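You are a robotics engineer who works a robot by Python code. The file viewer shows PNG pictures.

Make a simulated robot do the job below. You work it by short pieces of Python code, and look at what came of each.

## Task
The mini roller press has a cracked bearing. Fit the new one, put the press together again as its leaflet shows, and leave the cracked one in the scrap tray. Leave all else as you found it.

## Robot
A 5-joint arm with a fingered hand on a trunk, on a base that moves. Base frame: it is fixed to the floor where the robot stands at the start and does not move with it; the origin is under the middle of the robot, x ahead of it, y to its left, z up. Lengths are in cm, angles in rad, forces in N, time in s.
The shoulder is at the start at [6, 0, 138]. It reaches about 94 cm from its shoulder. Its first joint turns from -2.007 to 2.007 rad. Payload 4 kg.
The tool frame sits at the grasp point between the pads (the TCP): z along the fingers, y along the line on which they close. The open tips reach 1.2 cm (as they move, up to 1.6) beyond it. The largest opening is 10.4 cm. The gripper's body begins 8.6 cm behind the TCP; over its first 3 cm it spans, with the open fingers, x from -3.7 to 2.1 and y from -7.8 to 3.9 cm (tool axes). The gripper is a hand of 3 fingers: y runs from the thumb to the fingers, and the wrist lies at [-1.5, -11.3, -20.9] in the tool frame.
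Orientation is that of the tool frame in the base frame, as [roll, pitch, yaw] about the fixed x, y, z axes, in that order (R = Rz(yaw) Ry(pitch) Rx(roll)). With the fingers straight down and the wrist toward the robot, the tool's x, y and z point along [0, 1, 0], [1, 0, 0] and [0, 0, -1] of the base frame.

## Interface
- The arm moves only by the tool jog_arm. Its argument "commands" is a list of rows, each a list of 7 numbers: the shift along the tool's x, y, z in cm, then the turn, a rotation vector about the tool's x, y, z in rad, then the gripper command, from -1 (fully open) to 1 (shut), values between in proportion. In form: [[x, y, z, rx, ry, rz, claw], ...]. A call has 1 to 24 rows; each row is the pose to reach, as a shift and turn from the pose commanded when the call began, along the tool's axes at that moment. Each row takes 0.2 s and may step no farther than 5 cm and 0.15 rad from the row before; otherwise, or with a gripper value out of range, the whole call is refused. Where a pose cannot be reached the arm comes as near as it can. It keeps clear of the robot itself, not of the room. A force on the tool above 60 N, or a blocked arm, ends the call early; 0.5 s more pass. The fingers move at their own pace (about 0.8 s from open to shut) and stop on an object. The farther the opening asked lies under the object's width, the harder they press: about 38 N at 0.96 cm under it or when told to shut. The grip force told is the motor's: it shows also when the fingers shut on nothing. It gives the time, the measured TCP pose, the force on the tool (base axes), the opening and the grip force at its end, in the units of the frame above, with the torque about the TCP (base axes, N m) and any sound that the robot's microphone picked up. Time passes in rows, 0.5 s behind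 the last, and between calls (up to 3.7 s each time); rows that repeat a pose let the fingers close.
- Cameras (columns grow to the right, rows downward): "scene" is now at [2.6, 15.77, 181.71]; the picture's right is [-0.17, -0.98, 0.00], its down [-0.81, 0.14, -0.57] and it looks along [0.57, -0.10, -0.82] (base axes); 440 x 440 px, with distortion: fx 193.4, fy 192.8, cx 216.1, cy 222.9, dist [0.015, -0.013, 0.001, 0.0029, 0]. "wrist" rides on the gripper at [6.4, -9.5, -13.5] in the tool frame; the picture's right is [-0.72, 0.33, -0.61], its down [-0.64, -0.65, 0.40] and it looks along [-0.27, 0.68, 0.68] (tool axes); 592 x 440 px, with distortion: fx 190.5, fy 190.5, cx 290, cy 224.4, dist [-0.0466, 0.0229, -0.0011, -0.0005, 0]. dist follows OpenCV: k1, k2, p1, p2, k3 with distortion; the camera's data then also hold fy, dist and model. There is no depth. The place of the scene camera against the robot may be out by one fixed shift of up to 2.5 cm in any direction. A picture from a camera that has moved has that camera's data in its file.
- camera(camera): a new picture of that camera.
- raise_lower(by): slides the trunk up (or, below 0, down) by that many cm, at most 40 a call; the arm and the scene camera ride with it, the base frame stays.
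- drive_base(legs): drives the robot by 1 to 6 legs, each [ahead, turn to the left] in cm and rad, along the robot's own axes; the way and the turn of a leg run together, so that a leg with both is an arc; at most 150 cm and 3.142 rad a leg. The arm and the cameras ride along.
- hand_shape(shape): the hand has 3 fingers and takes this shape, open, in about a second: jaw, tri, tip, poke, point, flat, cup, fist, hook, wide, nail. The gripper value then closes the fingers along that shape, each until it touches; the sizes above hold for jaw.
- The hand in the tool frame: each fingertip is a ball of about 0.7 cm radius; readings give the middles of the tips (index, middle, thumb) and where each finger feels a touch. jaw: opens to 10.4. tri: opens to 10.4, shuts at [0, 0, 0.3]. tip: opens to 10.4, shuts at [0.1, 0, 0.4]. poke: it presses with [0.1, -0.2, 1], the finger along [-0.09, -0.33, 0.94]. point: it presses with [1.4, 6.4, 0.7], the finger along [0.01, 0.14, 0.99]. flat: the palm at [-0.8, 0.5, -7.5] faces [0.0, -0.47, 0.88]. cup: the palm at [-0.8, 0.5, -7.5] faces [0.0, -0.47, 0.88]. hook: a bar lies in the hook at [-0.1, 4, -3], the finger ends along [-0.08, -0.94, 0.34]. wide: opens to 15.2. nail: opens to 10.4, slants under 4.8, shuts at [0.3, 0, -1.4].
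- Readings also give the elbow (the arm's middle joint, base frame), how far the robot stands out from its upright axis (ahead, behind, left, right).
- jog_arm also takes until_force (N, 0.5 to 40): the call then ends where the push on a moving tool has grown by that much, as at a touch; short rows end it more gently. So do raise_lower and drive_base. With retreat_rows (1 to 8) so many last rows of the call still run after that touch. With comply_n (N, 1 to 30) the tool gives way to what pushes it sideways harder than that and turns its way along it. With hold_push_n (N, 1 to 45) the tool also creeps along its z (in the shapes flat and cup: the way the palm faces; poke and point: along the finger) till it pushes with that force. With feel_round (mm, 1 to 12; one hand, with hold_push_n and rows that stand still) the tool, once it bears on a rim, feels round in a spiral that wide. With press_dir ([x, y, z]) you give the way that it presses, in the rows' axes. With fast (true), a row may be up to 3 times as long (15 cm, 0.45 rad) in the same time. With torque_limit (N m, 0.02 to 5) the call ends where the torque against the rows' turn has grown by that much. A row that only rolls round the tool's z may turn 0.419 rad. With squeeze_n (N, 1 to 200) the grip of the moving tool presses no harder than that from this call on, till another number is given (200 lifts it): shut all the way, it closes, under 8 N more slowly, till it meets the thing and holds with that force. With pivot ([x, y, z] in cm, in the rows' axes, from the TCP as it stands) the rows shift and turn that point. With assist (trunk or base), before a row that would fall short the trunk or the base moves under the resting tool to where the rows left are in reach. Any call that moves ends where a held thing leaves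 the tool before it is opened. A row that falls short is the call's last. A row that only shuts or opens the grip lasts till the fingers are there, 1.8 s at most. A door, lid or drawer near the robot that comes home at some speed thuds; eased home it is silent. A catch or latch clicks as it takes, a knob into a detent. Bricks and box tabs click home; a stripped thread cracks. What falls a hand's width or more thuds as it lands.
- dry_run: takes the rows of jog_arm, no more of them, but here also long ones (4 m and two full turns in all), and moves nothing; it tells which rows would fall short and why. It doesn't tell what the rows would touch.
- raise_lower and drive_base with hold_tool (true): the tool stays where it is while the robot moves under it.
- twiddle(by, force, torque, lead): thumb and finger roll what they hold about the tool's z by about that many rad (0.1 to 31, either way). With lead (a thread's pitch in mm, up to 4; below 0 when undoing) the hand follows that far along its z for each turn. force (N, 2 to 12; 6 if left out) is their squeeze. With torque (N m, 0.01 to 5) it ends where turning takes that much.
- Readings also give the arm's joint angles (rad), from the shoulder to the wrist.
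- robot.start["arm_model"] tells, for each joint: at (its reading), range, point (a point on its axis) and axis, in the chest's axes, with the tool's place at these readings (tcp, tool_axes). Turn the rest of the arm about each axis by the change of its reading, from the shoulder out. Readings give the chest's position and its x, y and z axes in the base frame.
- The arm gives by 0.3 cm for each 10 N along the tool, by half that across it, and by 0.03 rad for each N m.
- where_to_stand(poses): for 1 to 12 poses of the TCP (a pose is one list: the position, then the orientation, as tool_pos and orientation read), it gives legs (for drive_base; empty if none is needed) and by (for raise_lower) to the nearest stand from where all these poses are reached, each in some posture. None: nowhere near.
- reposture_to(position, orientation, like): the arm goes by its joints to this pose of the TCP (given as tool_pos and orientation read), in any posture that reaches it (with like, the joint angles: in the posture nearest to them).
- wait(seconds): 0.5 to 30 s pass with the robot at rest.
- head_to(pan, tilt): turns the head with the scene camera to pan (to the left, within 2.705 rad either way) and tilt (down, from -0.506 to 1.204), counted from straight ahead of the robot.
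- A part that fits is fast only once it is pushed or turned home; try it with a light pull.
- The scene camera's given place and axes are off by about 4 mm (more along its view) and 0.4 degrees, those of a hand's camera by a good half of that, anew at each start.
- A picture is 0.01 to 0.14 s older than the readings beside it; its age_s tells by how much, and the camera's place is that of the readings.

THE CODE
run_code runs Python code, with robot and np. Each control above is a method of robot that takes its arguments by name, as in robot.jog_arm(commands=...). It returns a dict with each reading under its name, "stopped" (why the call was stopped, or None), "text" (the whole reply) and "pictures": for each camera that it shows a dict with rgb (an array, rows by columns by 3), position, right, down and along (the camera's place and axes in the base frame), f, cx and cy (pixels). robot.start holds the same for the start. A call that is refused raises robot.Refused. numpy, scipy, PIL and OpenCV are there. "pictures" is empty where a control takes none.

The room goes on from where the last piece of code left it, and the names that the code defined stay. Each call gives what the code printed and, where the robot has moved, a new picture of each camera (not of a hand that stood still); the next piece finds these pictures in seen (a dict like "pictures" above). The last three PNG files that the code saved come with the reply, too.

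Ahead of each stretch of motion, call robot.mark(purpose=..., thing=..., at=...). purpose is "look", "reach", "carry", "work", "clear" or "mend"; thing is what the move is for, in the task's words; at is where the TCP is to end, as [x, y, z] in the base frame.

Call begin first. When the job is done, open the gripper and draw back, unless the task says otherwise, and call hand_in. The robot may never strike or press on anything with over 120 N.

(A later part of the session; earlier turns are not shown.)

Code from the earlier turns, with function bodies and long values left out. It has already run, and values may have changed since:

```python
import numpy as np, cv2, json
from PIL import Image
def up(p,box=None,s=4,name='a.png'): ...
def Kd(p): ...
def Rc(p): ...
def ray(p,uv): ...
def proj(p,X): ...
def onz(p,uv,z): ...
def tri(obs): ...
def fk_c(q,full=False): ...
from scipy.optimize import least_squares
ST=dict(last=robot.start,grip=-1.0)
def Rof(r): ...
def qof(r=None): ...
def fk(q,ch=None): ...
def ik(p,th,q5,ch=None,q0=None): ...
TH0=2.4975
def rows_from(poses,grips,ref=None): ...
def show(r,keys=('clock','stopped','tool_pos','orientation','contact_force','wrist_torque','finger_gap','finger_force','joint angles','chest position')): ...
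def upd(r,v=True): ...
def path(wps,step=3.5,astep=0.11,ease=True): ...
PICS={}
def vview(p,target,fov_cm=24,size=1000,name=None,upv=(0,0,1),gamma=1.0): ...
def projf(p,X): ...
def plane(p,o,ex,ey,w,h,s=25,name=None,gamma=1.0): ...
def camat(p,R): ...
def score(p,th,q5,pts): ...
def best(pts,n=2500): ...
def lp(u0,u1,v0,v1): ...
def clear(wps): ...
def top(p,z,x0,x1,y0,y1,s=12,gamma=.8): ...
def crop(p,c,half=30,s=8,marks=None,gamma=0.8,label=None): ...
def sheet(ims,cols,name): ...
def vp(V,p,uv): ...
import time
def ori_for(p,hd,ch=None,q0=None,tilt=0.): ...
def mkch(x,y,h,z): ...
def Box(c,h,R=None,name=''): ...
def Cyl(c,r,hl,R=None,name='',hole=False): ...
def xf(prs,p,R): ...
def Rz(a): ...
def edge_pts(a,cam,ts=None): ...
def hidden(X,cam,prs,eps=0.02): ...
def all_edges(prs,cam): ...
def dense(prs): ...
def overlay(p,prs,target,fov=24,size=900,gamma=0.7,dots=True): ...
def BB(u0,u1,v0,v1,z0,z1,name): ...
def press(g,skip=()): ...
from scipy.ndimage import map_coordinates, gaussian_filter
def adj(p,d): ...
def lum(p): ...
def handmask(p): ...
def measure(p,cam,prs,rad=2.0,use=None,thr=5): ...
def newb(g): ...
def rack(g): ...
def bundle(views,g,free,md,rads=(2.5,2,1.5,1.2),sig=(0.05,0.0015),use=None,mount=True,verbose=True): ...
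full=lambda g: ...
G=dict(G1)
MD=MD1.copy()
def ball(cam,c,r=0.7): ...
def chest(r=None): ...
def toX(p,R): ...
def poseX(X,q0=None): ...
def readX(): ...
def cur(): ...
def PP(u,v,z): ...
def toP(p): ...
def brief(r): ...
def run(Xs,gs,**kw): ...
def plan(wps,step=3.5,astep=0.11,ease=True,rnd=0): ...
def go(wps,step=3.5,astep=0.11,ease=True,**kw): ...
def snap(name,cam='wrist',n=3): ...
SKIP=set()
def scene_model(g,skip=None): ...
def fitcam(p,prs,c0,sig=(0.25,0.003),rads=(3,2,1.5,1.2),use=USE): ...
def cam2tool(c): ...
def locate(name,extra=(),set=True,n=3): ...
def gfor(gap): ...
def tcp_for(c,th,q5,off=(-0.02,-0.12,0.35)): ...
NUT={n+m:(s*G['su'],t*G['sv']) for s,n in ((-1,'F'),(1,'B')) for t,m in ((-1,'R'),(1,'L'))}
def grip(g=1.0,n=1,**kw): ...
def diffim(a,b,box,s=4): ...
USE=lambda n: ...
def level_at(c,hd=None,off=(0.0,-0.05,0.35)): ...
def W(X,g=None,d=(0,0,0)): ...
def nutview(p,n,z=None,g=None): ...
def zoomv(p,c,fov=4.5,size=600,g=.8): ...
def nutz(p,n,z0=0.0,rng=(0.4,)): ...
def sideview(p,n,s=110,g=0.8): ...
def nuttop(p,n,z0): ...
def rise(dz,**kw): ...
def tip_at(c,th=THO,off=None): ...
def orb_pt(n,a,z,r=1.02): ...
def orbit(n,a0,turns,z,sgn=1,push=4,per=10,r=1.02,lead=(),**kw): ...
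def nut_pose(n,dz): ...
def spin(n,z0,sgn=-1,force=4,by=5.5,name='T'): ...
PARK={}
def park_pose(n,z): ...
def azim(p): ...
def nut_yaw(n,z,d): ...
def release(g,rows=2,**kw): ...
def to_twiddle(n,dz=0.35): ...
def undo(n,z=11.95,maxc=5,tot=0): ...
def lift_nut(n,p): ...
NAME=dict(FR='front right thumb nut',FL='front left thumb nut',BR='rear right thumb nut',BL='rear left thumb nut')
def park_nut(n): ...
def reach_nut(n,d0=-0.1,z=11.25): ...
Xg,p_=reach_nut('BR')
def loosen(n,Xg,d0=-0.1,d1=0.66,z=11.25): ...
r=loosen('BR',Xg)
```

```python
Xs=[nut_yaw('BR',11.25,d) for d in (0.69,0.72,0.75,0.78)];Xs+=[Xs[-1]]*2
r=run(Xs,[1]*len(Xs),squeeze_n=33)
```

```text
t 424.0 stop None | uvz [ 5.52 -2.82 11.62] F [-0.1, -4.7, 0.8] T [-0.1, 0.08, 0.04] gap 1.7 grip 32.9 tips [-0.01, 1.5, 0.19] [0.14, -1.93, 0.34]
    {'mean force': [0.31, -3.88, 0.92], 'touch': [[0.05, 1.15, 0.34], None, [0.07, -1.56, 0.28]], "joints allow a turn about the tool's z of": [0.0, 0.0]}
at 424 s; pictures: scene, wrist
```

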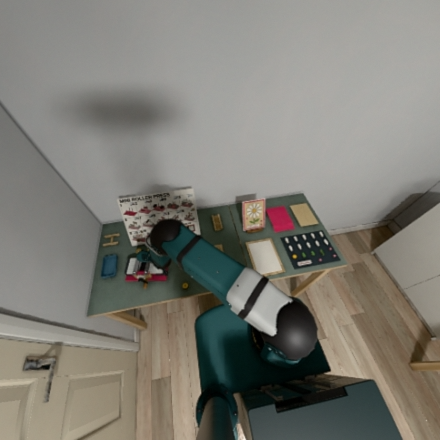

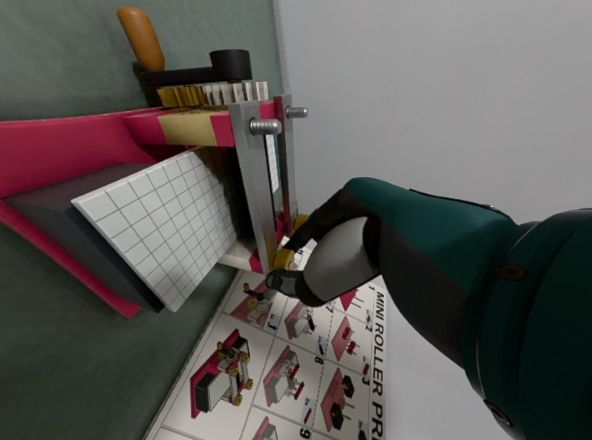

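```python
p_=locate('SIDE',n=4,set=False)
r=to_twiddle('BR')
p_=undo('BR')
Image.fromarray(sideview(p_,'BR')).save('a.png')
Image.fromarray(overlay(PICS['SIDE']['cam'],scene_model(G),PP(-6,-2,7),16,1000)).save('b.png')
```

```text
locate n 370 med 0.43 uvz [ 5.43 -2.79 11.65] vs plan [0.09 0.07 0.15] [ -3.08 -10.77] vs reading [-0.09  0.03  0.03] cam corr [ 0.2  -0.05 -0.03] [ 5.56 -4.43 -7.06]
t 435.7 stop None | uvz [ 5.6  -2.83 11.72] F [0.7, 0.1, -0.6] T [0.0, 0.01, -0.01] gap 3.83 grip 0.1 tips [-0.01, 2.62, 0.43] [-0.02, -2.62, 0.25]
    {"joints allow a turn about the tool's z of": [0.0, 0.0]}
t 463.0 rolled -6.929 12 None gap 3.02 top 12.15 tool [ 5.74 -2.76 11.8 ]
t 489.4 rolled -6.912 12 None gap 2.95 top 12.29 tool [ 5.75 -2.75 11.8 ]
t 515.8 rolled -6.981 12 None gap 2.95 top 12.49 tool [ 5.74 -2.75 11.79]
total 20.822000000000003
at 516 s; pictures: scene, wrist, a.png, b.png
```

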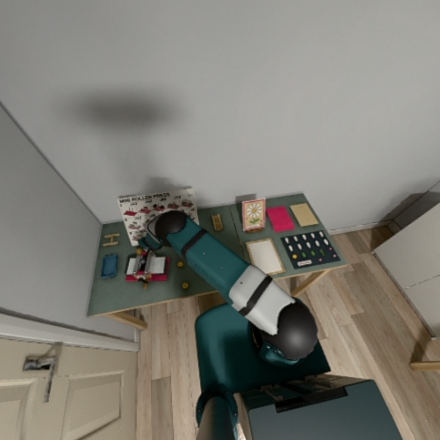

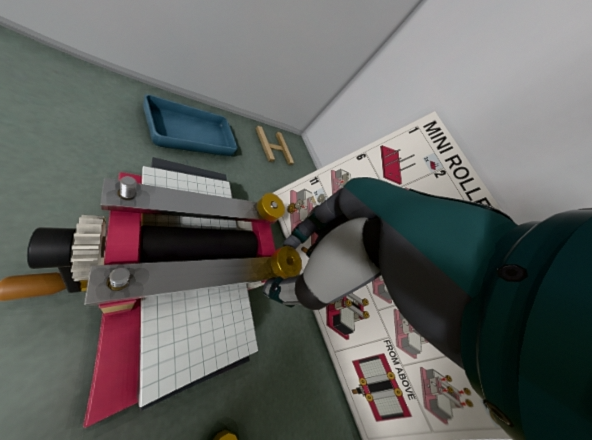

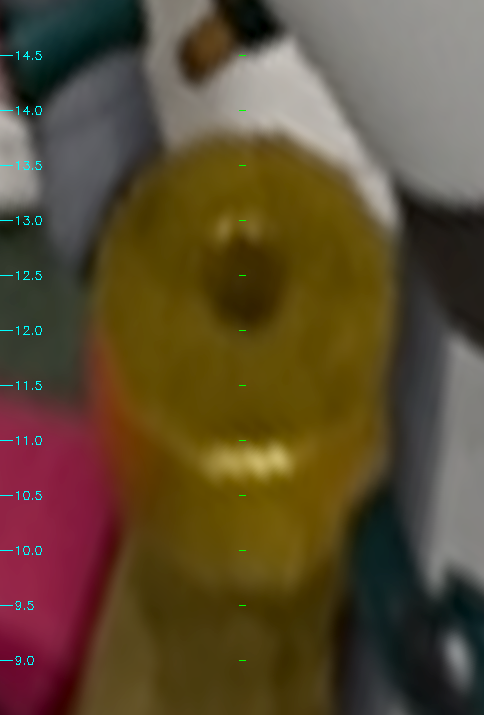

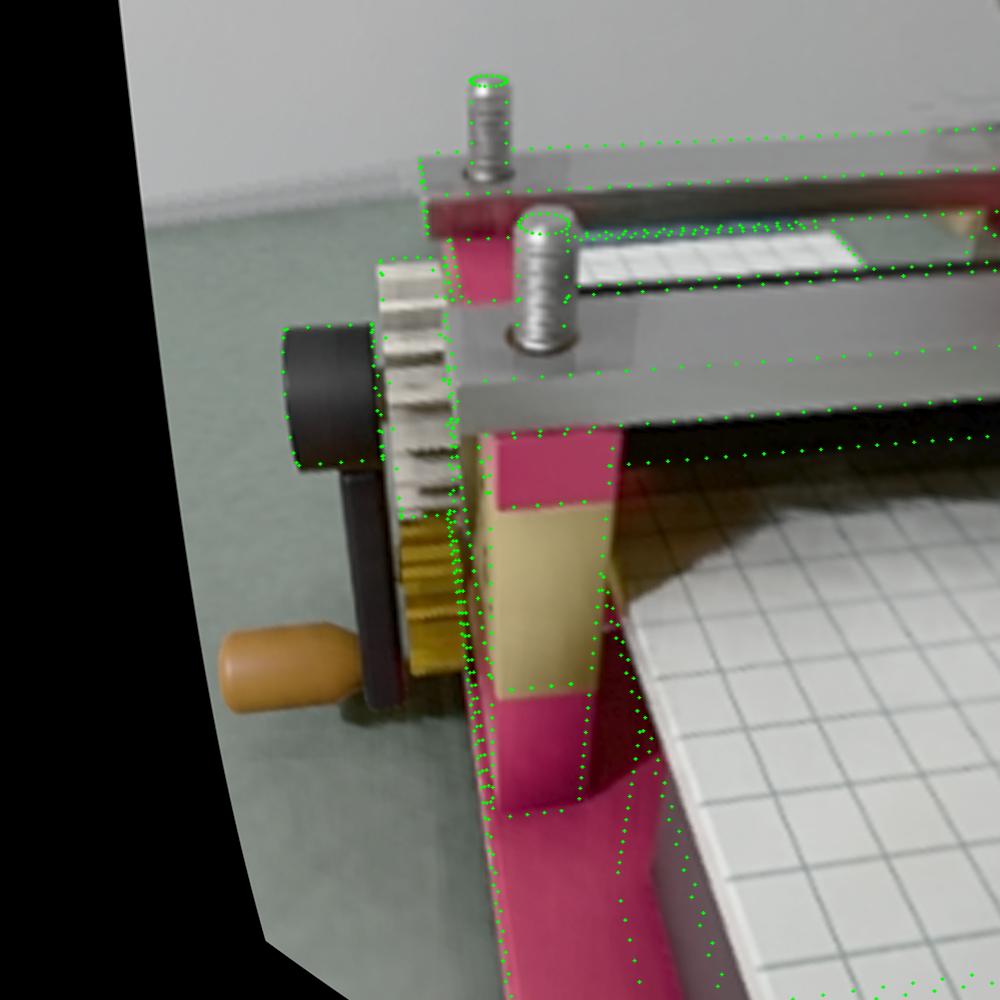

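```python
def blend(p,k=0.4): ST['X']=ST['X']+k*(toX(*p['loc'])-ST['X'])
def lift_nut(n,p):
    blend(p);Xn=nut_pose(n,0.76)
    r=go([W(Xn,0.33)],step=0.6)
    r=grip(1.0,squeeze_n=6)
    robot.mark(purpose='carry',thing=NAME[n],at=[*map(float,PARK[n]),81.25])
    return go([W(Xn,1,(0,0,1.5))],step=0.45,ease=False,until_force=4.5)
def reach_nut(n,d0=-0.1,z=11.25):
    Xg=nut_yaw(n,z,d0);p0=ST['X'][:3].copy()
    robot.mark(purpose='reach',thing=NAME[n],at=list(map(float,Xg[:3])))
    r=go([(p0+[0,0,2.5],TH0,0,0.25),(np.r_[0.7*p0[:2]+0.3*Xg[:2],93.5],TH0,Xg[4]/2),W(Xg,0.28,(-1,-2,4.3)),W(Xg,0.28,(0,0,2.2))],step=[1.5,3.5,3.5,2])
    p=locate('G'+n,n=1,set=False);blend(p);return Xg,p
r=lift_nut('BR',p_)
if not r['stopped'] and r['finger_gap']>1.5:
    p_=park_nut('BR')
    Xg,p_=reach_nut('BL',d0=-0.2)
    Image.fromarray(overlay(p_['cam'],scene_model(G),PP(3,2,11),16,800)).save('a.png')
```

```text
t 516.4 stop None | uvz [ 5.69 -3.04 12.3 ] F [0.0, 0.2, 0.4] T [-0.01, 0.01, -0.04] gap 3.07 grip 0.0 tips [0.04, 2.36, 0.45] [-0.01, -2.63, 0.36]
    {"joints allow a turn about the tool's z of": [0.0, 0.0]}
t 517.7 stop None | uvz [ 5.71 -2.99 12.28] F [0.5, 0.8, 0.2] T [0.03, 0.0, 0.0] gap 1.91 grip 6.1 tips [0.03, 1.62, 0.55] [0.04, -2.01, 0.28]
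    {'mean force': [0.97, 0.48, 0.11], 'touch': [[-0.07, 1.18, 0.48], None, [0.04, -1.34, 0.26]], "joints allow a turn about the tool's z of": [0.0, 0.0]}
t 519.2 stop None | uvz [ 5.83 -3.04 13.86] F [-0.3, 0.4, -0.2] T [0.0, 0.0, 0.01] gap 1.97 grip 6.0 tips [0.02, 1.62, 0.38] [0.04, -2.01, 0.28]
    {'touch': [[-0.01, 1.12, 0.48], None, [0.01, -1.38, 0.29]], "joints allow a turn about the tool's z of": [0.0, 0.0]}
t 522.3 stop None | uvz [  1.11 -23.4    1.84] F [0.4, -0.9, -1.3] T [0.01, -0.04, 0.01] gap 1.97 grip 6.2 tips [0.02, 1.62, 0.38] [0.04, -2.01, 0.28]
    {'touch': [[0.06, 1.11, 0.33], None, [0.03, -1.46, 0.23]], "joints allow a turn about the tool's z of": [0.0, 0.0]}
t 523.8 stop stopped in row 5: the force on the tool changed by as much as was asked; the commanded pose now lies on the row's line, as far along as the tool got | uvz [  1.26 -23.2    1.3 ] F [-0.6, 0.4, 0.6] T [0.01, 0.0, 0.02] gap 2.01 grip 6.1 tips [0.02, 1.62, 0.38] [0.04, -2.01, 0.28]
    {'touch': [[0.01, 1.24, 0.45], None, [0.03, -1.5, 0.28]], "joints allow a turn about the tool's z of": [0.0, 0.0], 'stopped in row 5': "the force on the tool changed by as much as was asked; the commanded pose now lies on the row's line, as far along as the tool got"}
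t 525.0 stop None | uvz [  1.24 -23.2    1.3 ] F [-0.4, 0.2, 0.3] T [0.0, 0.0, 0.02] gap 4.01 grip 0.0 tips [0.05, 2.7, 0.42] [0.03, -2.77, 0.38]
    {'mean force': [-0.02, -0.23, 0.55], "joints allow a turn about the tool's z of": [0.0, 0.0]}
t 528.3 stop None | uvz [ 5.53  2.69 13.52] F [0.4, 0.4, 0.0] T [0.02, -0.02, -0.01] gap 3.95 grip 0.2 tips [0.05, 2.7, 0.42] [-0.05, -2.72, 0.35]
    {"joints allow a turn about the tool's z of": [0.0, 0.0]}
locate n 304 med 0.39 uvz [ 5.48  2.85 13.47] vs plan [-0.12  0.04 -0.21] [8.42 2.57] vs reading [-0.05  0.16 -0.05] cam corr [-0.04 -0.21  0.12] [-3.21  0.68 -1.46]
at 528 s; pictures: scene, wrist, a.png
```

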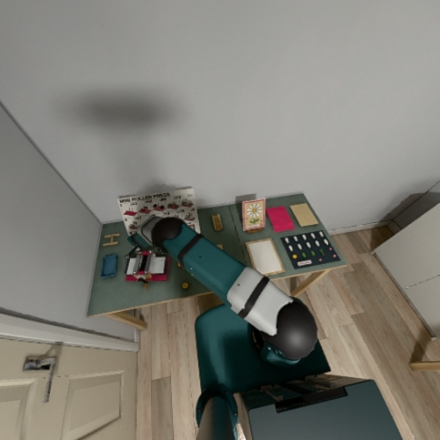

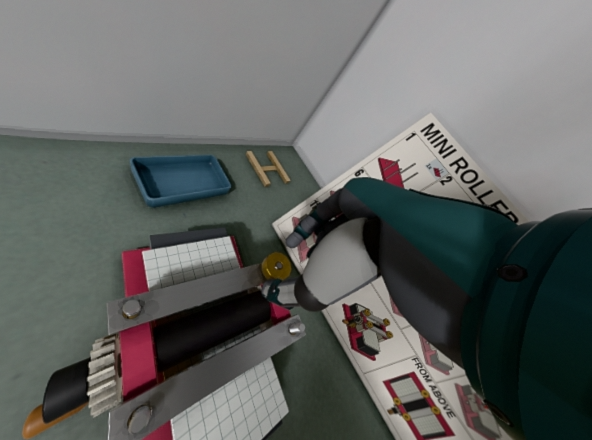

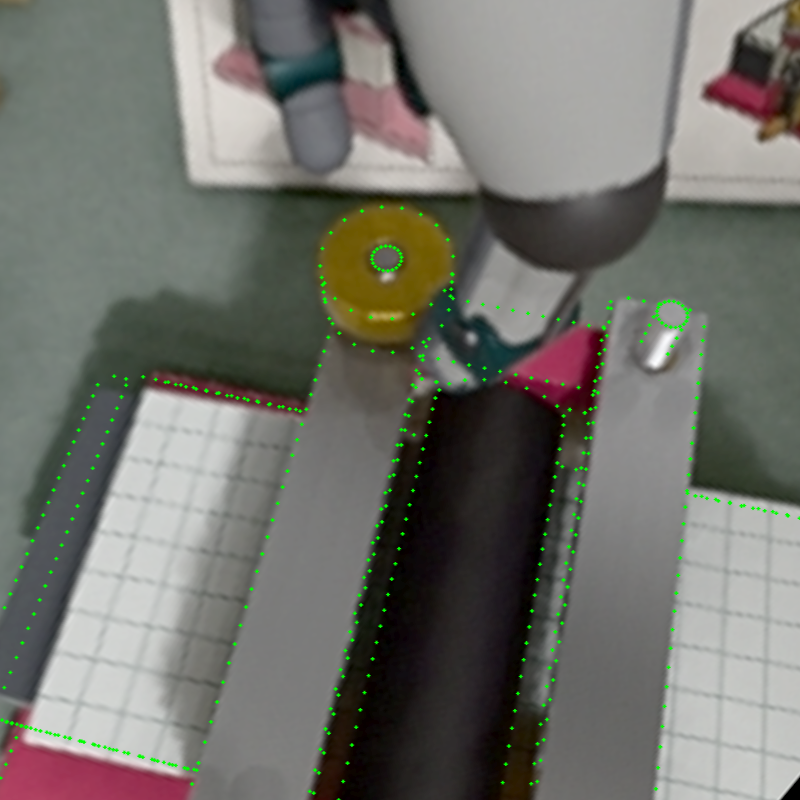

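```python
def loosen(n,Xg,d0=-0.1,d1=0.66,z=11.25,sq=32):
    r=go([W(Xg,0.28)],step=1.0)
    r=grip(1.0,squeeze_n=sq)
    robot.mark(purpose='work',thing=NAME[n],at=list(map(float,Xg[:3])))
    Xs=[nut_yaw(n,z,d) for d in np.linspace(d0,d1,13)[1:]];Xs+=[Xs[-1]]*2
    return run(Xs,[1]*len(Xs))
r=loosen('BL',Xg+[0,0,0.05,0,0],-0.2,0.68,11.28)
p_=locate('SIDE2',n=3,set=False)
```

```text
t 529.3 stop None | uvz [ 5.49  2.91 11.75] F [0.3, 0.6, -0.6] T [-0.02, 0.02, 0.0] gap 3.95 grip 0.1 tips [0.05, 2.7, 0.42] [-0.05, -2.72, 0.35]
    {"joints allow a turn about the tool's z of": [0.0, 0.0]}
t 530.6 stop None | uvz [ 5.5   3.03 11.77] F [0.0, 1.6, 0.0] T [0.01, -0.02, 0.05] gap 2.21 grip 21.8 tips [0.04, 1.69, 0.39] [-0.06, -1.81, 0.33]
    {'mean force': [0.24, 0.25, 0.31], 'touch': [[-0.18, 1.29, 0.29], None, [-0.14, -1.32, 0.35]], "joints allow a turn about the tool's z of": [0.0, 0.0]}
t 536.2 stop stopped in row 10: the held thing left the tool; the commanded pose is now the measured one | uvz [ 5.66  3.65 11.64] F [3.7, 6.1, -2.4] T [0.04, 0.04, 0.05] gap 0.45 grip 32.0 tips [0.18, 0.49, 0.18] [0.98, 0.74, -0.3]
    {"joints allow a turn about the tool's z of": [0.0, 0.0], 'stopped in row 10': 'the held thing left the tool; the commanded pose is now the measured one'}
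locate n 142 med 0.47 uvz [ 5.65  3.75 11.69] vs plan [-0.01  0.11  0.04] [0.61 1.96] vs reading [-0.01  0.11  0.04] cam corr [0.09 0.01 0.06] [ 2.51 -1.82  2.14]
at 538 s; pictures: scene, wrist
```

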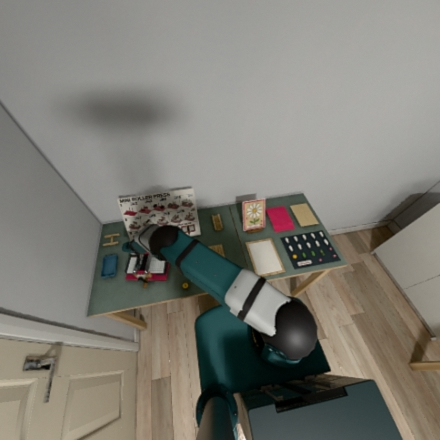

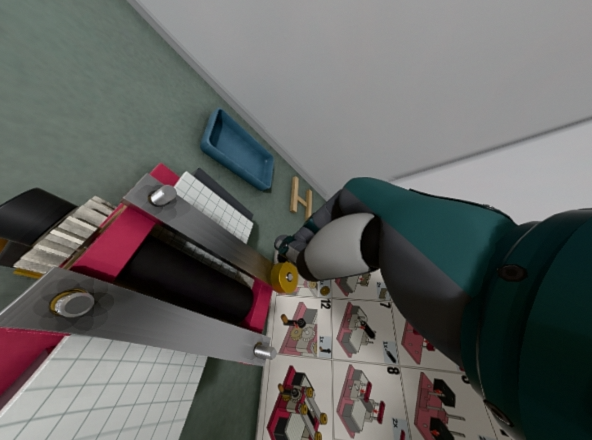

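```python
robot.mark(purpose='mend',thing=NAME['BL'],at=list(map(float,nut_pose('BL',0.35)[:3])))
X=ST['X'].copy();Xn=nut_pose('BL',0.3)
r=go([W(X,0.85,(0.1,0.15,0.8)),W(X,0.8,(0.1,0.15,2.0)),W(Xn,0.28,(0,0,2.0))],step=0.8)
p_=locate('H1',n=2,set=False);blend(p_,0.7)
sheet([nutview(PICS['GBL'],'BL'),nutview(p_,'BL')],2,'a.png')
```

```text
t 540.7 stop None | uvz [ 5.73  2.77 14.  ] F [-0.4, 1.2, 0.0] T [0.01, 0.02, 0.0] gap 3.72 grip 0.0 tips [0.01, 2.62, 0.33] [-0.01, -2.6, 0.23]
    {"joints allow a turn about the tool's z of": [0.0, 0.0]}
locate n 221 med 0.51 uvz [ 5.39  3.09 13.87] vs plan [-0.23  0.16  0.06] [ 3.08 -9.15] vs reading [-0.33  0.32 -0.13] cam corr [-0.03  0.12  0.08] [ 12.42 -11.97 -11.55]
at 541 s; pictures: scene, wrist, a.png
```

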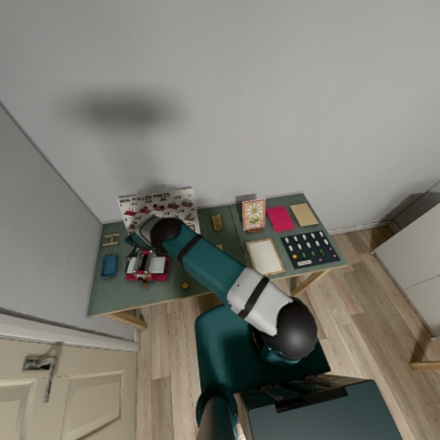

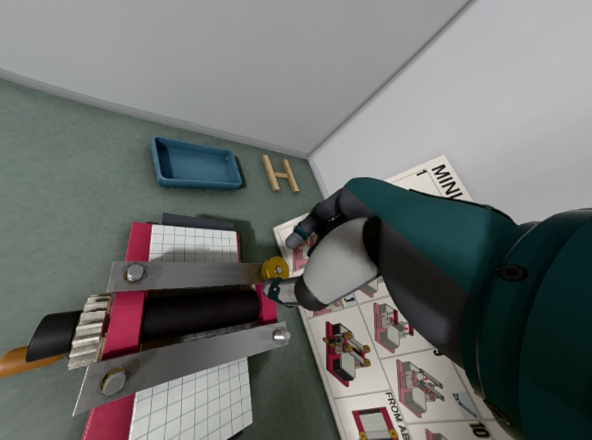

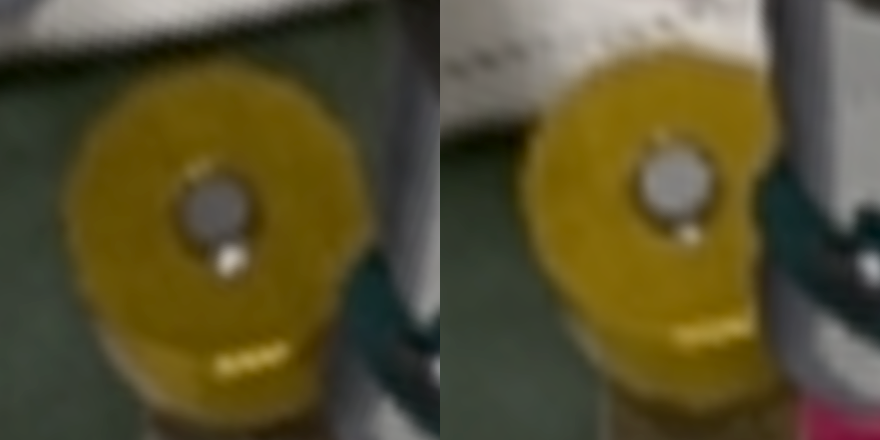

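```python
def stud_uv(p,pts): return [onz(adj(p,MD),uv,G['zt']+G['z6']) for uv in pts]
H1=PICS['H1'];cH=adj(H1,MD)
uvs=projf(cH,np.array([PP(*NUT[n],G['z6']) for n in ('FR','FL','BR','BL')]));print(uvs)
sheet([crop(H1,u,30,6,[u]) for u in uvs],4,'a.png')
Image.fromarray(overlay(cH,scene_model(G),PP(0,0,8),26,1000)).save('b.png')
```

```text
[[107.85 387.62]
 [126.49 271.61]
 [284.04 331.64]
 [274.24 266.58]]
at 541 s; pictures: a.png, b.png
```

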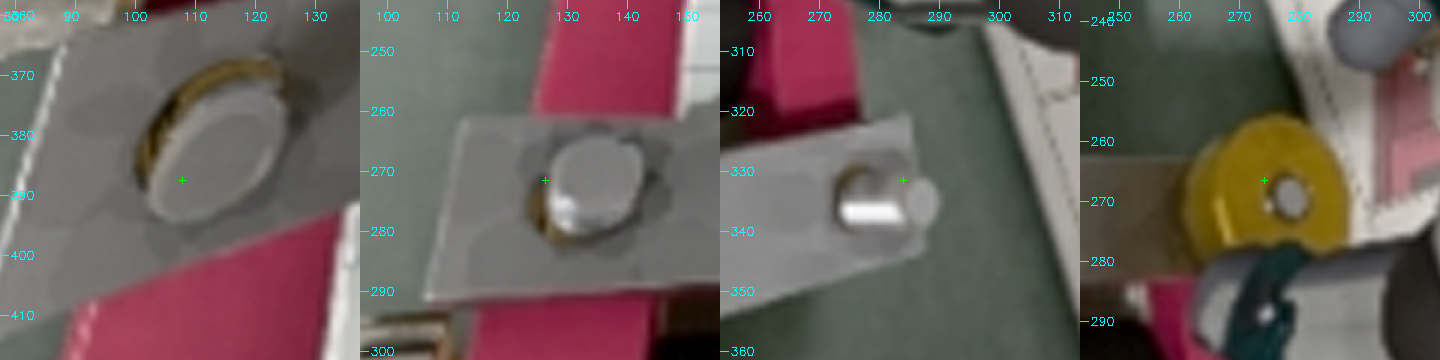

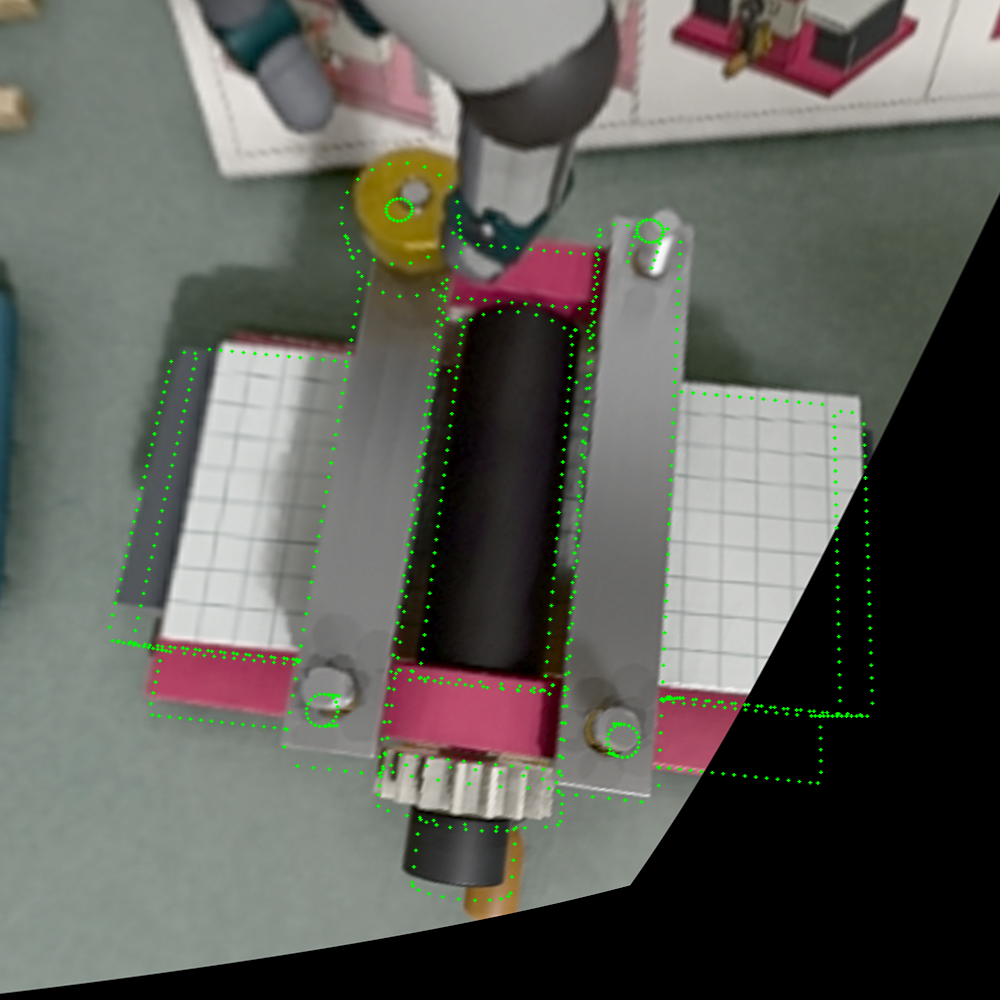

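```python
obs4=[(113.3,383),(134.3,271.8),(287,335),(278.3,269.5)]
Q=np.array(stud_uv(H1,obs4))[:,:2];L=np.array([NUT[n] for n in ('FR','FL','BR','BL')])
s=least_squares(lambda x:(L@Rz(x[2])[:2,:2].T+x[:2]-Q).ravel(),[72.4,-4.8,-0.53]);print(s.x,s.fun)
G.update(x2=s.x[0],y2=s.x[1],yaw2=s.x[2],x0=G['x'],y0=G['y'],yaw0=G['yaw'],rs=0.35,z6=12.05,zb=1.2,bedo=-0.4)
def mk(k,suf,more=lambda g:[]):
    sk=PICS[k].get('skip',set())
    def m(g):
        h=dict(g);h.update(x=g['x'+suf],y=g['y'+suf],yaw=g['yaw'+suf]);return press(h,sk)+more(g)
    return (PICS[k],m)
nb=lambda g:newb(g)+rack(g)
VIEWS=[mk('A1','0',nb),mk('C1','0',nb),mk('D2','0',nb),mk('C2','0',nb),mk('D1','0',nb),mk('E14','0'),mk('G1',''),mk('G2',''),mk('GBR',''),mk('SIDE',''),mk('N2','',nb),mk('PFL','',nb),mk('GBL',''),mk('H1','2'),mk('SIDE2','2')]
FREE=['x','y','yaw','x0','y0','yaw0','x2','y2','yaw2','zt','bu','bv','zb','su','sv','tu','lv','z1','z2','z3','z4','z5','z6','rs','rn','baru','barv','supu','sv0','sv1','zbed','zr','rr','ru','hub0','hub1','rh','nx','ny','nyaw','rx','ry','ryaw','ra','rb']
t=time.time()
G2_,MD2,cams=bundle(VIEWS,G,FREE,MD,rads=(2.5,1.8,1.3),sig=(0.09,0.0025),use=lambda n:n not in('gear','bed'))
print(time.time()-t)
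```

```text
[72.58 -5.05 -0.56] [ 0.01 -0.09  0.06  0.05 -0.03  0.03 -0.03  0.  ]
n 6184 med 0.294 {'x': (72.387, 0.078), 'y': (-4.874, 0.07), 'yaw': (-0.525, 0.002), 'x0': (72.336, 0.085), 'y0': (-4.933, 0.066), 'yaw0': (-0.527, 0.002), 'x2': (72.615, 0.09), 'y2': (-5.141, 0.089), 'yaw2': (-0.564, 0.002), 'zt': (80.289, 0.124), 'bu': (6.484, 0.015), 'bv': (10.952, 0.023), 'zb': (1.286, 0.023), 'su': (5.585, 0.012), 'sv': (2.896, 0.006), 'tu': (0.795, 0.003), 'lv': (3.99, 0.008), 'z1': (4.569, 0.021), 'z2': (8.407, 0.025), 'z3': (9.576, 0.027), 'z4': (10.347, 0.028), 'z5': (11.778, 0.03), 'z6': (11.922, 0.03), 'rs': (0.292, 0.003), 'rn': (1.355, 0.004), 'baru': (6.784, 0.014), 'barv': (1.002, 0.003), 'supu': (4.187, 0.019), 'sv0': (5.423, 0.017), 'sv1': (10.531, 0.022), 'zbed': (5.855, 0.028), 'zr': (7.776, 0.025), 'rr': (1.57, 0.009), 'ru': (4.682, 0.011), 'hub0': (-7.814, 0.016), 'hub1': (-9.209, 0.019), 'rh': (1.156, 0.005), 'nx': (52.703, 0.076), 'ny': (-31.631, 0.064), 'nyaw': (-1.016, 0.003), 'rx': (63.239, 0.09), 'ry': (-40.219, 0.076), 'ryaw': (-0.335, 0.002), 'ra': (4.484, 0.014), 'rb': (7.394, 0.02)}
mount [-0.12  0.06  0.3 ] [-6.76 -1.36 -2.02] sd [0.08 0.05 0.1 ] [1.36 0.92 1.19]
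per view [[ 0.13 -0.02  0.05 -3.28 -0.01 -0.16]
 [-0.08  0.02  0.1  -0.   -1.35  1.3 ]
 [-0.03  0.11 -0.1   1.17  0.74 -0.35]
 [-0.01 -0.01 -0.1  -1.72  1.12 -0.45]
 [-0.01  0.02 -0.05  1.13 -2.24 -2.82]
 [-0.04  0.06  0.    2.93  3.91  1.48]
 [-0.09 -0.05  0.08 -0.   -2.54 -0.1 ]
 [-0.01 -0.02  0.   -0.66 -2.51  0.9 ]
 [-0.01 -0.01  0.04 -1.27  2.16  0.5 ]
 [ 0.05 -0.   -0.05  2.06 -0.69 -2.63]
 [ 0.13 -0.03 -0.08 -2.19  1.48 -1.18]
 [ 0.04  0.07  0.01 -2.35 -1.11  2.57]
 [-0.03 -0.15  0.07  0.55  0.16 -1.08]
 [-0.05  0.05  0.09 -2.39  2.06  0.17]
 [ 0.01 -0.02 -0.03  3.38 -1.71  1.05]]
157.59027647972107
at 541 s; pictures: none, as the robot has not moved
```

```python
GOLD=dict(G);MDOLD=MD.copy()
G=dict(G2_);MD=MD2.copy();G['z0']=0.11;G['zt']-=0.11
for k in ('zb','z1','z2','z3','z4','z5','z6','zbed','zr'): G[k]+=0.11
G.update(x=G['x2'],y=G['y2'],yaw=G['yaw2'],rs=0.33);HV=G['yaw']+np.pi/2
NUT={n+m:(s*G['su'],t*G['sv']) for s,n in ((-1,'F'),(1,'B')) for t,m in ((-1,'R'),(1,'L'))}
_press0=press
def press(g,skip=()):
    o=_press0(g,skip);a=o[0];a['c']=a['c']+[0,0,g['z0']/2];a['h']=a['h']-[0,0,g['z0']/2];return o
def newb(g):
    h=g['z2']-g['z1'];o=[BB(-g['tu'],g['tu'],-g['lv'],g['lv'],0,h,'new')]+[Cyl([0,t*g['sv'],h/2],g['rhole'],h/2,name='newhole',hole=True) for t in (-1,1)]
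    return xf(o,np.array([g['nx'],g['ny'],g['zt']+g['z0']]),Rz(g['nyaw']))
def relocate(p):
    c,x,k,med=fitcam(p,scene_model(G,p['skip']),adj(p,MD));p['cam']=c;p['loc']=cam2tool(c);print('n',k,'med %.2f'%med,'uvz',toP(p['loc'][0]),x[:3],x[3:]*1000);return p
relocate(H1);ST['X']=toX(*H1['loc'])
print(nuttop(H1,'BL',11.9))
sheet([nutview(PICS['GBL'],'BL'),nutview(H1,'BL')],2,'a.png')
```

```text
n 294 med 0.36 uvz [ 5.02  3.22 13.89] [-0.05  0.06  0.03] [-2.86  4.76  1.56]
11.98
at 541 s; pictures: a.png
```

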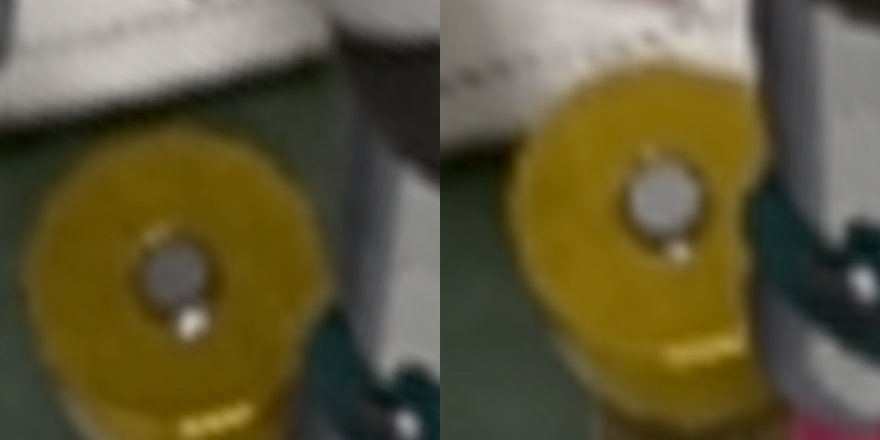

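```python
Xg=nut_yaw('BL',11.17,-0.05)
r=go([W(Xg,0.28,(0,0,1.6)),W(Xg,0.28)],step=1.0)
r=grip(1.0,n=2,squeeze_n=26)
p_=locate('H2',n=1,set=False)
robot.mark(purpose='work',thing=NAME['BL'],at=list(map(float,Xg[:3])))
Xs=[nut_yaw('BL',11.17,d) for d in np.linspace(-0.05,0.5,9)[1:]];Xs+=[Xs[-1]]*2
r=run(Xs,[1]*len(Xs))
```

```text
t 542.0 stop None | uvz [ 5.61  2.94 11.56] F [-0.4, -0.2, 0.3] T [-0.02, 0.02, 0.0] gap 3.72 grip 0.0 tips [0.01, 2.62, 0.33] [-0.01, -2.6, 0.23]
    {"joints allow a turn about the tool's z of": [0.0, 0.0]}
t 543.8 stop None | uvz [ 5.67  2.98 11.54] F [-1.7, -0.1, 0.1] T [0.0, 0.02, 0.08] gap 2.18 grip 25.5 tips [-0.04, 1.77, 0.29] [-0.17, -1.78, 0.32]
    {'mean force': [-0.89, 0.09, -0.18], 'touch': [[-0.21, 1.42, 0.33], None, [-0.15, -1.27, 0.29]], "joints allow a turn about the tool's z of": [0.0, 0.0]}
locate n 264 med 0.39 uvz [ 5.47  2.95 11.52] vs plan [-0.15  0.01 -0.  ] [4.96 0.27] vs reading [-0.2  -0.03 -0.02] cam corr [-0.1   0.02  0.02] [-1.4   3.31 -0.22]
t 549.1 stop None | uvz [ 5.67  2.74 11.55] F [-1.0, -2.8, 3.0] T [0.01, 0.1, -0.22] gap 2.18 grip 25.9 tips [-0.04, 1.77, 0.29] [0.67, -1.58, 0.21]
    {'mean force': [-0.85, -2.0, 3.33], 'touch': [[0.13, 1.46, 0.24], None, [0.56, -1.18, 0.27]], "joints allow a turn about the tool's z of": [0.0, 0.0]}
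at 549 s; pictures: scene, wrist
```

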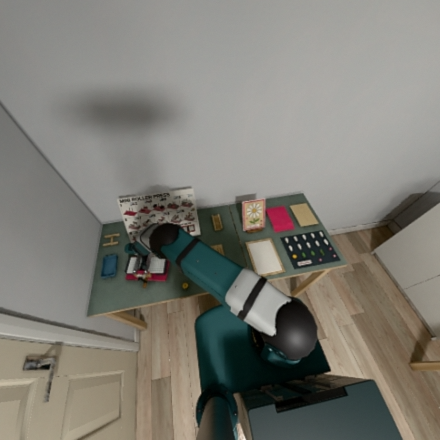

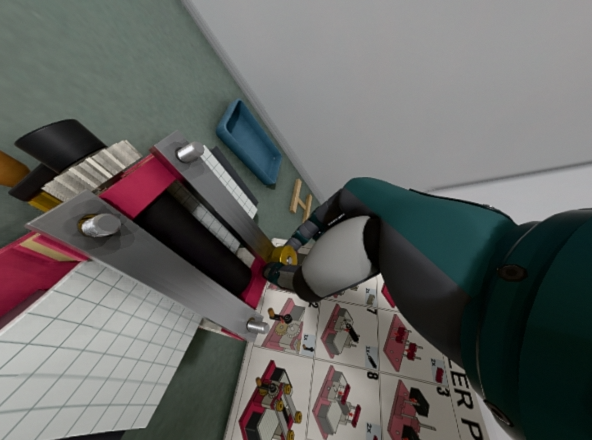

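```python
def shiftx(X,dx): R=poseX(X)[1];x=R[:,0].copy();x[2]=0;x/=np.linalg.norm(x);return X+np.r_[x*dx,0,0]
Xs=[shiftx(nut_yaw('BL',11.17,d),s) for d,s in zip((0.54,0.58,0.62,0.66,0.70,0.73),(-0.06,-0.12,-0.18,-0.2,-0.2,-0.2))];Xs+=[Xs[-1]]*2
r=run(Xs,[1]*len(Xs),squeeze_n=28)
```

```text
t 555.8 stop None | uvz [ 5.49  2.89 11.51] F [-0.1, 0.4, 2.0] T [-0.02, 0.02, 0.03] gap 2.06 grip 28.0 tips [0.06, 1.56, 0.32] [-0.12, -1.69, 0.21]
    {'mean force': [2.18, 0.11, 2.38], 'touch': [[-0.04, 1.36, 0.28], None, [-0.21, -1.36, 0.27]], "joints allow a turn about the tool's z of": [0.0, 0.0]}
at 556 s; pictures: scene, wrist
```

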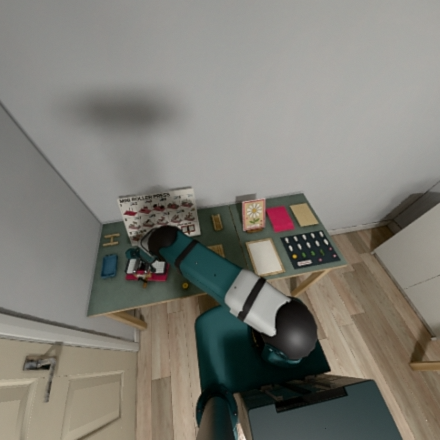

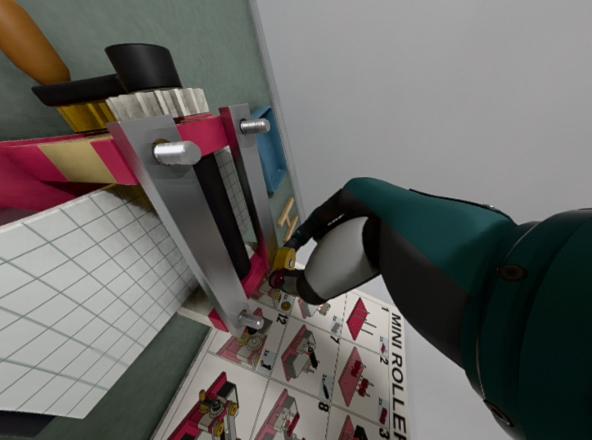

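```python
p_=locate('SIDE3',n=3,set=False)
r=to_twiddle('BL')
p_=undo('BL')
Image.fromarray(sideview(p_,'BL')).save('a.png')
Image.fromarray(overlay(PICS['SIDE3']['cam'],scene_model(G),PP(-5,-1,9),14,1000)).save('b.png')
```

```text
locate n 274 med 0.35 uvz [ 5.68  2.83 11.34] vs plan [ 0.12 -0.12 -0.1 ] [ 7.27 -3.5 ] vs reading [ 0.19 -0.07 -0.17] cam corr [-0.24  0.08  0.04] [2.81 2.97 3.04]
t 565.9 stop None | uvz [ 5.52  2.82 11.77] F [0.2, -0.3, 0.0] T [0.0, 0.0, -0.03] gap 3.96 grip 0.1 tips [0.01, 2.61, 0.33] [-0.01, -2.64, 0.29]
    {"joints allow a turn about the tool's z of": [0.0, 0.0]}
t 592.9 rolled -6.929 12 None gap 3.43 top 12.25 tool [ 5.53  2.83 11.79]
t 619.5 rolled -6.912 12 None gap 3.38 top 12.43 tool [ 5.54  2.83 11.8 ]
t 646.2 rolled -6.964 12 None gap 2.95 top 12.57 tool [ 5.53  2.83 11.8 ]
total 20.805
at 646 s; pictures: scene, wrist, a.png, b.png
```

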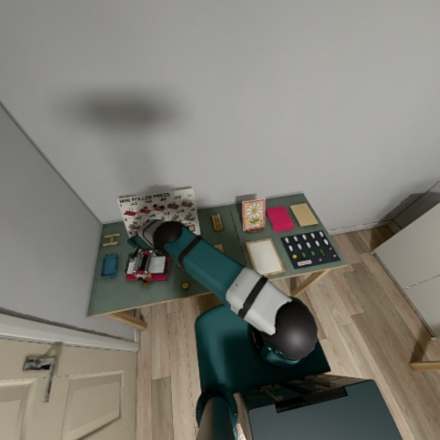

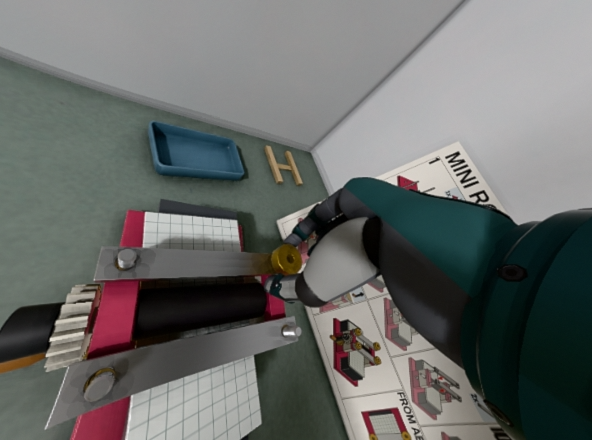

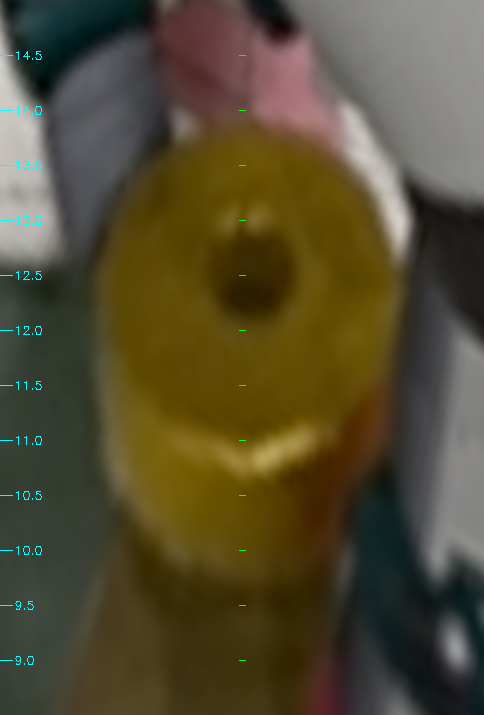

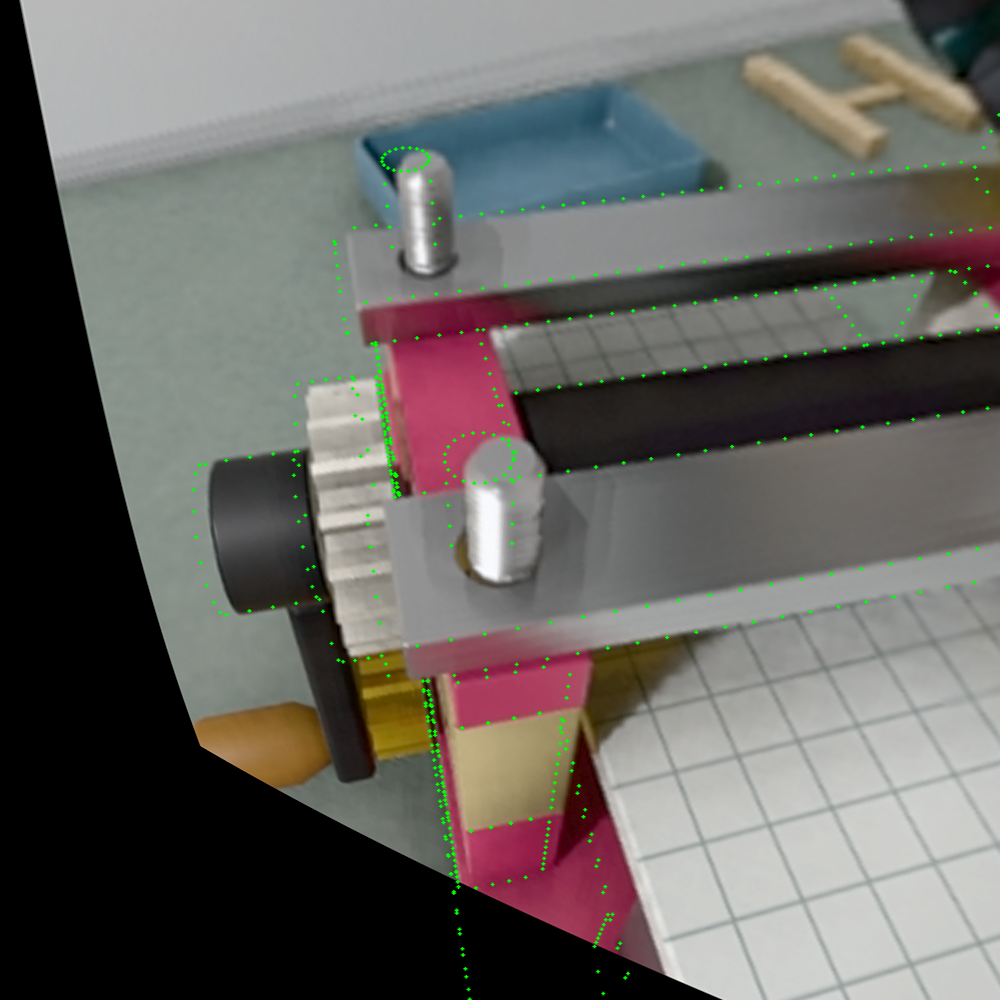

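```python
USE=lambda n:n not in('gear','bed')
def gradscore(p,cam,X,T,shifts):
    """mean edge strength across the model's edges, for the model shifted by each of shifts"""
    F=lum(p)
    if '_g' not in p:
        p['_g']=[(gaussian_filter(f,0.8,order=(0,1)),gaussian_filter(f,0.8,order=(1,0))) for f in F]
    uv=projf(cam,X);t=projf(cam,X+T*0.02)-uv;t/=np.linalg.norm(t,axis=1)[:,None]+1e-9;n=np.c_[-t[:,1],t[:,0]]
    ii=np.clip(uv,0,[591,439]).astype(int);v=(handmask(p)[ii[:,1],ii[:,0]]==0)&(uv[:,0]>6)&(uv[:,0]<585)&(uv[:,1]>6)&(uv[:,1]<433)&((X-cam['position'])@cam['along']>2)
    X=X[v];n=n[v];out=[]
    for s in shifts:
        q=projf(cam,s(X) if callable(s) else X+s);g=0
        for gx,gy in p['_g']:
            g=g+(map_coordinates(gx,[q[:,1],q[:,0]],order=1)*n[:,0]+map_coordinates(gy,[q[:,1],q[:,0]],order=1)*n[:,1])**2
        out.append(np.mean(np.sqrt(np.sqrt(g)+1)))
    return np.array(out)
def fitcam(p,prs,c0,sig=(0.3,0.003),rads=(2,1.5,1.2),use=None,span=0.4):
    use=use or USE;pri=np.array([sig[0]]*3+[sig[1]]*3);prs=dense(prs)
    for a in prs:
        if a['t']=='b': a['n']=[max(2,n//2) for n in a['n']]
    X,T,I=all_edges(prs,c0['position']);v=~hidden(X,c0['position'],prs)&np.array([use(a['name']) for a in prs])[I]
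    g=np.arange(-span,span+0.01,0.1);S=np.array([[a,b,c] for a in g for b in g for c in (-.2,-.1,0,.1,.2)])
    sc=gradscore(p,c0,X[v],T[v],S)-0.15*(S**2).sum(1);x=np.r_[-Rc(c0)@S[sc.argmax()],0,0,0]
    for rad in rads:
        c=adj(c0,x);idx,q,n,w,I=measure(p,c,prs,rad,use);X=all_edges(prs,c['position'])[0][idx]
        res=lambda x:((projf(adj(c0,x),X)-q)*n).sum(1)*w
        for it in range(4):
            r=res(x);J=np.array([(res(x+1e-4*e)-r)/1e-4 for e in np.eye(6)]).T;W_=1/(1+(r/0.5)**2)/0.6**2
            Hs=J.T@(J*W_[:,None])+np.diag(1/pri**2);x=x+np.linalg.solve(Hs,-J.T@(W_*r)-x/pri**2)
    return adj(c0,x),x,len(r),np.median(np.abs(res(x)))
for k in ('H1','H2','SIDE3','TBL0','TBL2'):
    q=relocate(PICS[k]);print('   vs reading',Rz(G['yaw']).T@(q['loc'][0]-q['tool'][0]))
sheet([overlay(PICS['SIDE3']['cam'],scene_model(G),PP(-5,-1,9),14,750),overlay(PICS['TBL2']['cam'],scene_model(G),PP(0,0,9),20,750)],2,'b.png')
```

```text
n 366 med 0.38 uvz [ 5.04  3.25 13.87] [0.03 0.03 0.08] [-4.1   0.62  0.95]
   vs reading [-0.17  0.08 -0.03]
n 335 med 0.39 uvz [ 5.48  2.96 11.49] [-0.06 -0.01  0.06] [-3.27  0.03 -0.85]
   vs reading [-0.19 -0.02 -0.05]
n 387 med 0.37 uvz [ 5.48  2.78 11.42] [-0.23 -0.07 -0.13] [1.26 4.1  3.65]
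   vs reading [-0.   -0.12 -0.09]
n 338 med 0.40 uvz [ 5.52  2.85 11.76] [-0.06  0.02  0.01] [-3.12  1.93 -0.42]
   vs reading [-0.04 -0.   -0.04]
n 319 med 0.36 uvz [ 5.53  2.84 11.78] [-0.04  0.03 -0.  ] [-2.71  2.1   0.31]
   vs reading [-0.03 -0.02 -0.02]
at 646 s; pictures: b.png
```

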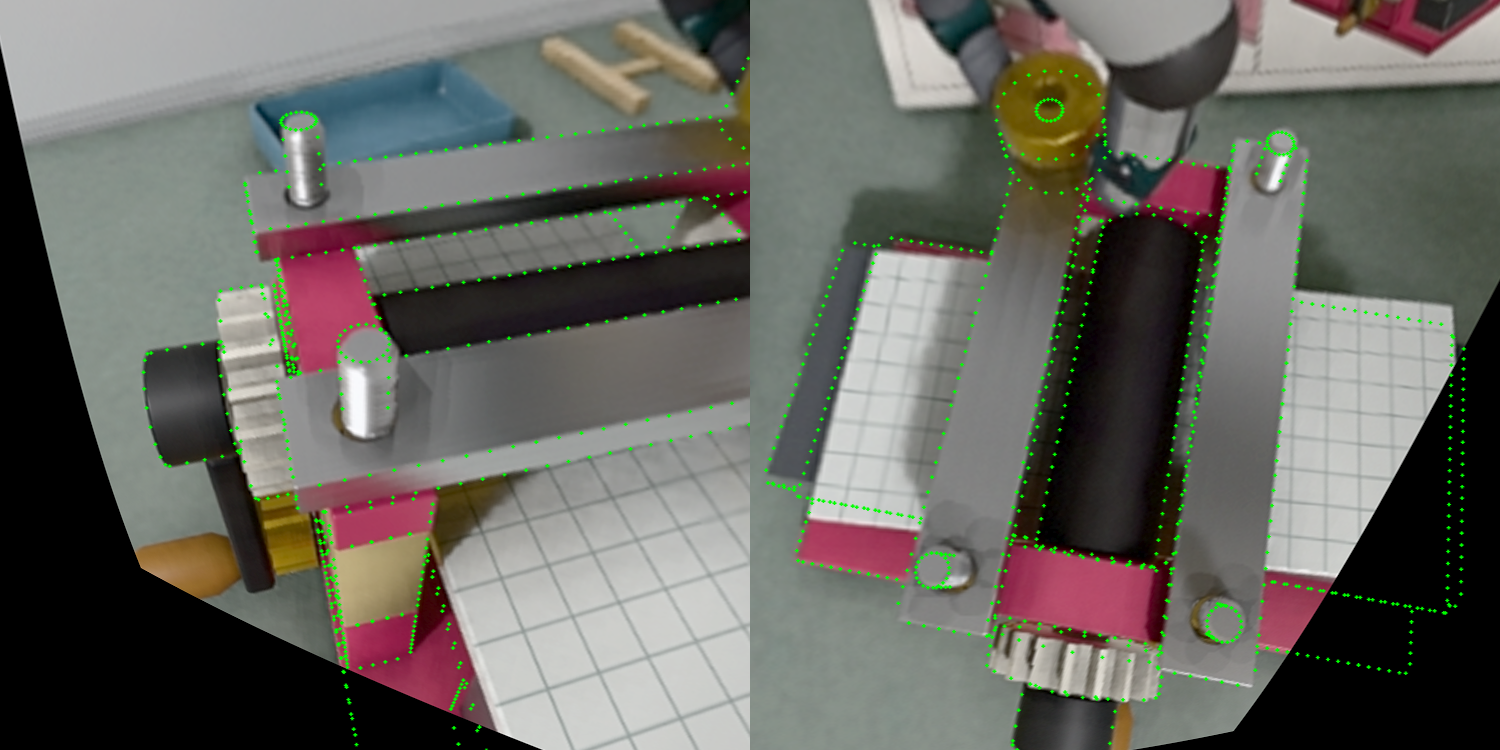

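```python
G['rs']=0.36
r=lift_nut('BL',PICS['TBL2'])
if not r['stopped'] and r['finger_gap']>1.5:
    p_=park_nut('BL')
```

```text
t 646.8 stop None | uvz [ 5.82  2.78 12.28] F [-0.4, 0.0, -0.7] T [0.01, 0.02, 0.0] gap 3.24 grip 0.1 tips [0.02, 2.41, 0.32] [0.03, -2.71, 0.31]
    {"joints allow a turn about the tool's z of": [0.0, 0.0]}
t 648.8 stop None | uvz [ 5.86  2.8  12.24] F [0.1, 2.2, 0.4] T [0.01, -0.05, 0.0] gap 2.27 grip 6.2 tips [0.0, 1.79, 0.37] [0.01, -1.88, 0.34]
    {'mean force': [0.26, 0.37, 0.15], 'touch': [[0.03, 1.27, 0.33], None, [0.11, -1.26, 0.3]], "joints allow a turn about the tool's z of": [0.0, 0.0]}
t 650.3 stop stopped in row 3: the force on the tool changed by as much as was asked; the commanded pose now lies on the row's line, as far along as the tool got | uvz [ 5.74  2.87 12.66] F [0.3, 1.0, 1.6] T [0.0, 0.02, 0.03] gap 2.17 grip 6.1 tips [0.0, 1.79, 0.37] [-0.01, -1.8, 0.31]
    {'touch': [[-0.03, 1.38, 0.38], None, [0.1, -1.13, 0.37]], "joints allow a turn about the tool's z of": [0.0, 0.0], 'stopped in row 3': "the force on the tool changed by as much as was asked; the commanded pose now lies on the row's line, as far along as the tool got"}
at 651 s; pictures: scene, wrist
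```

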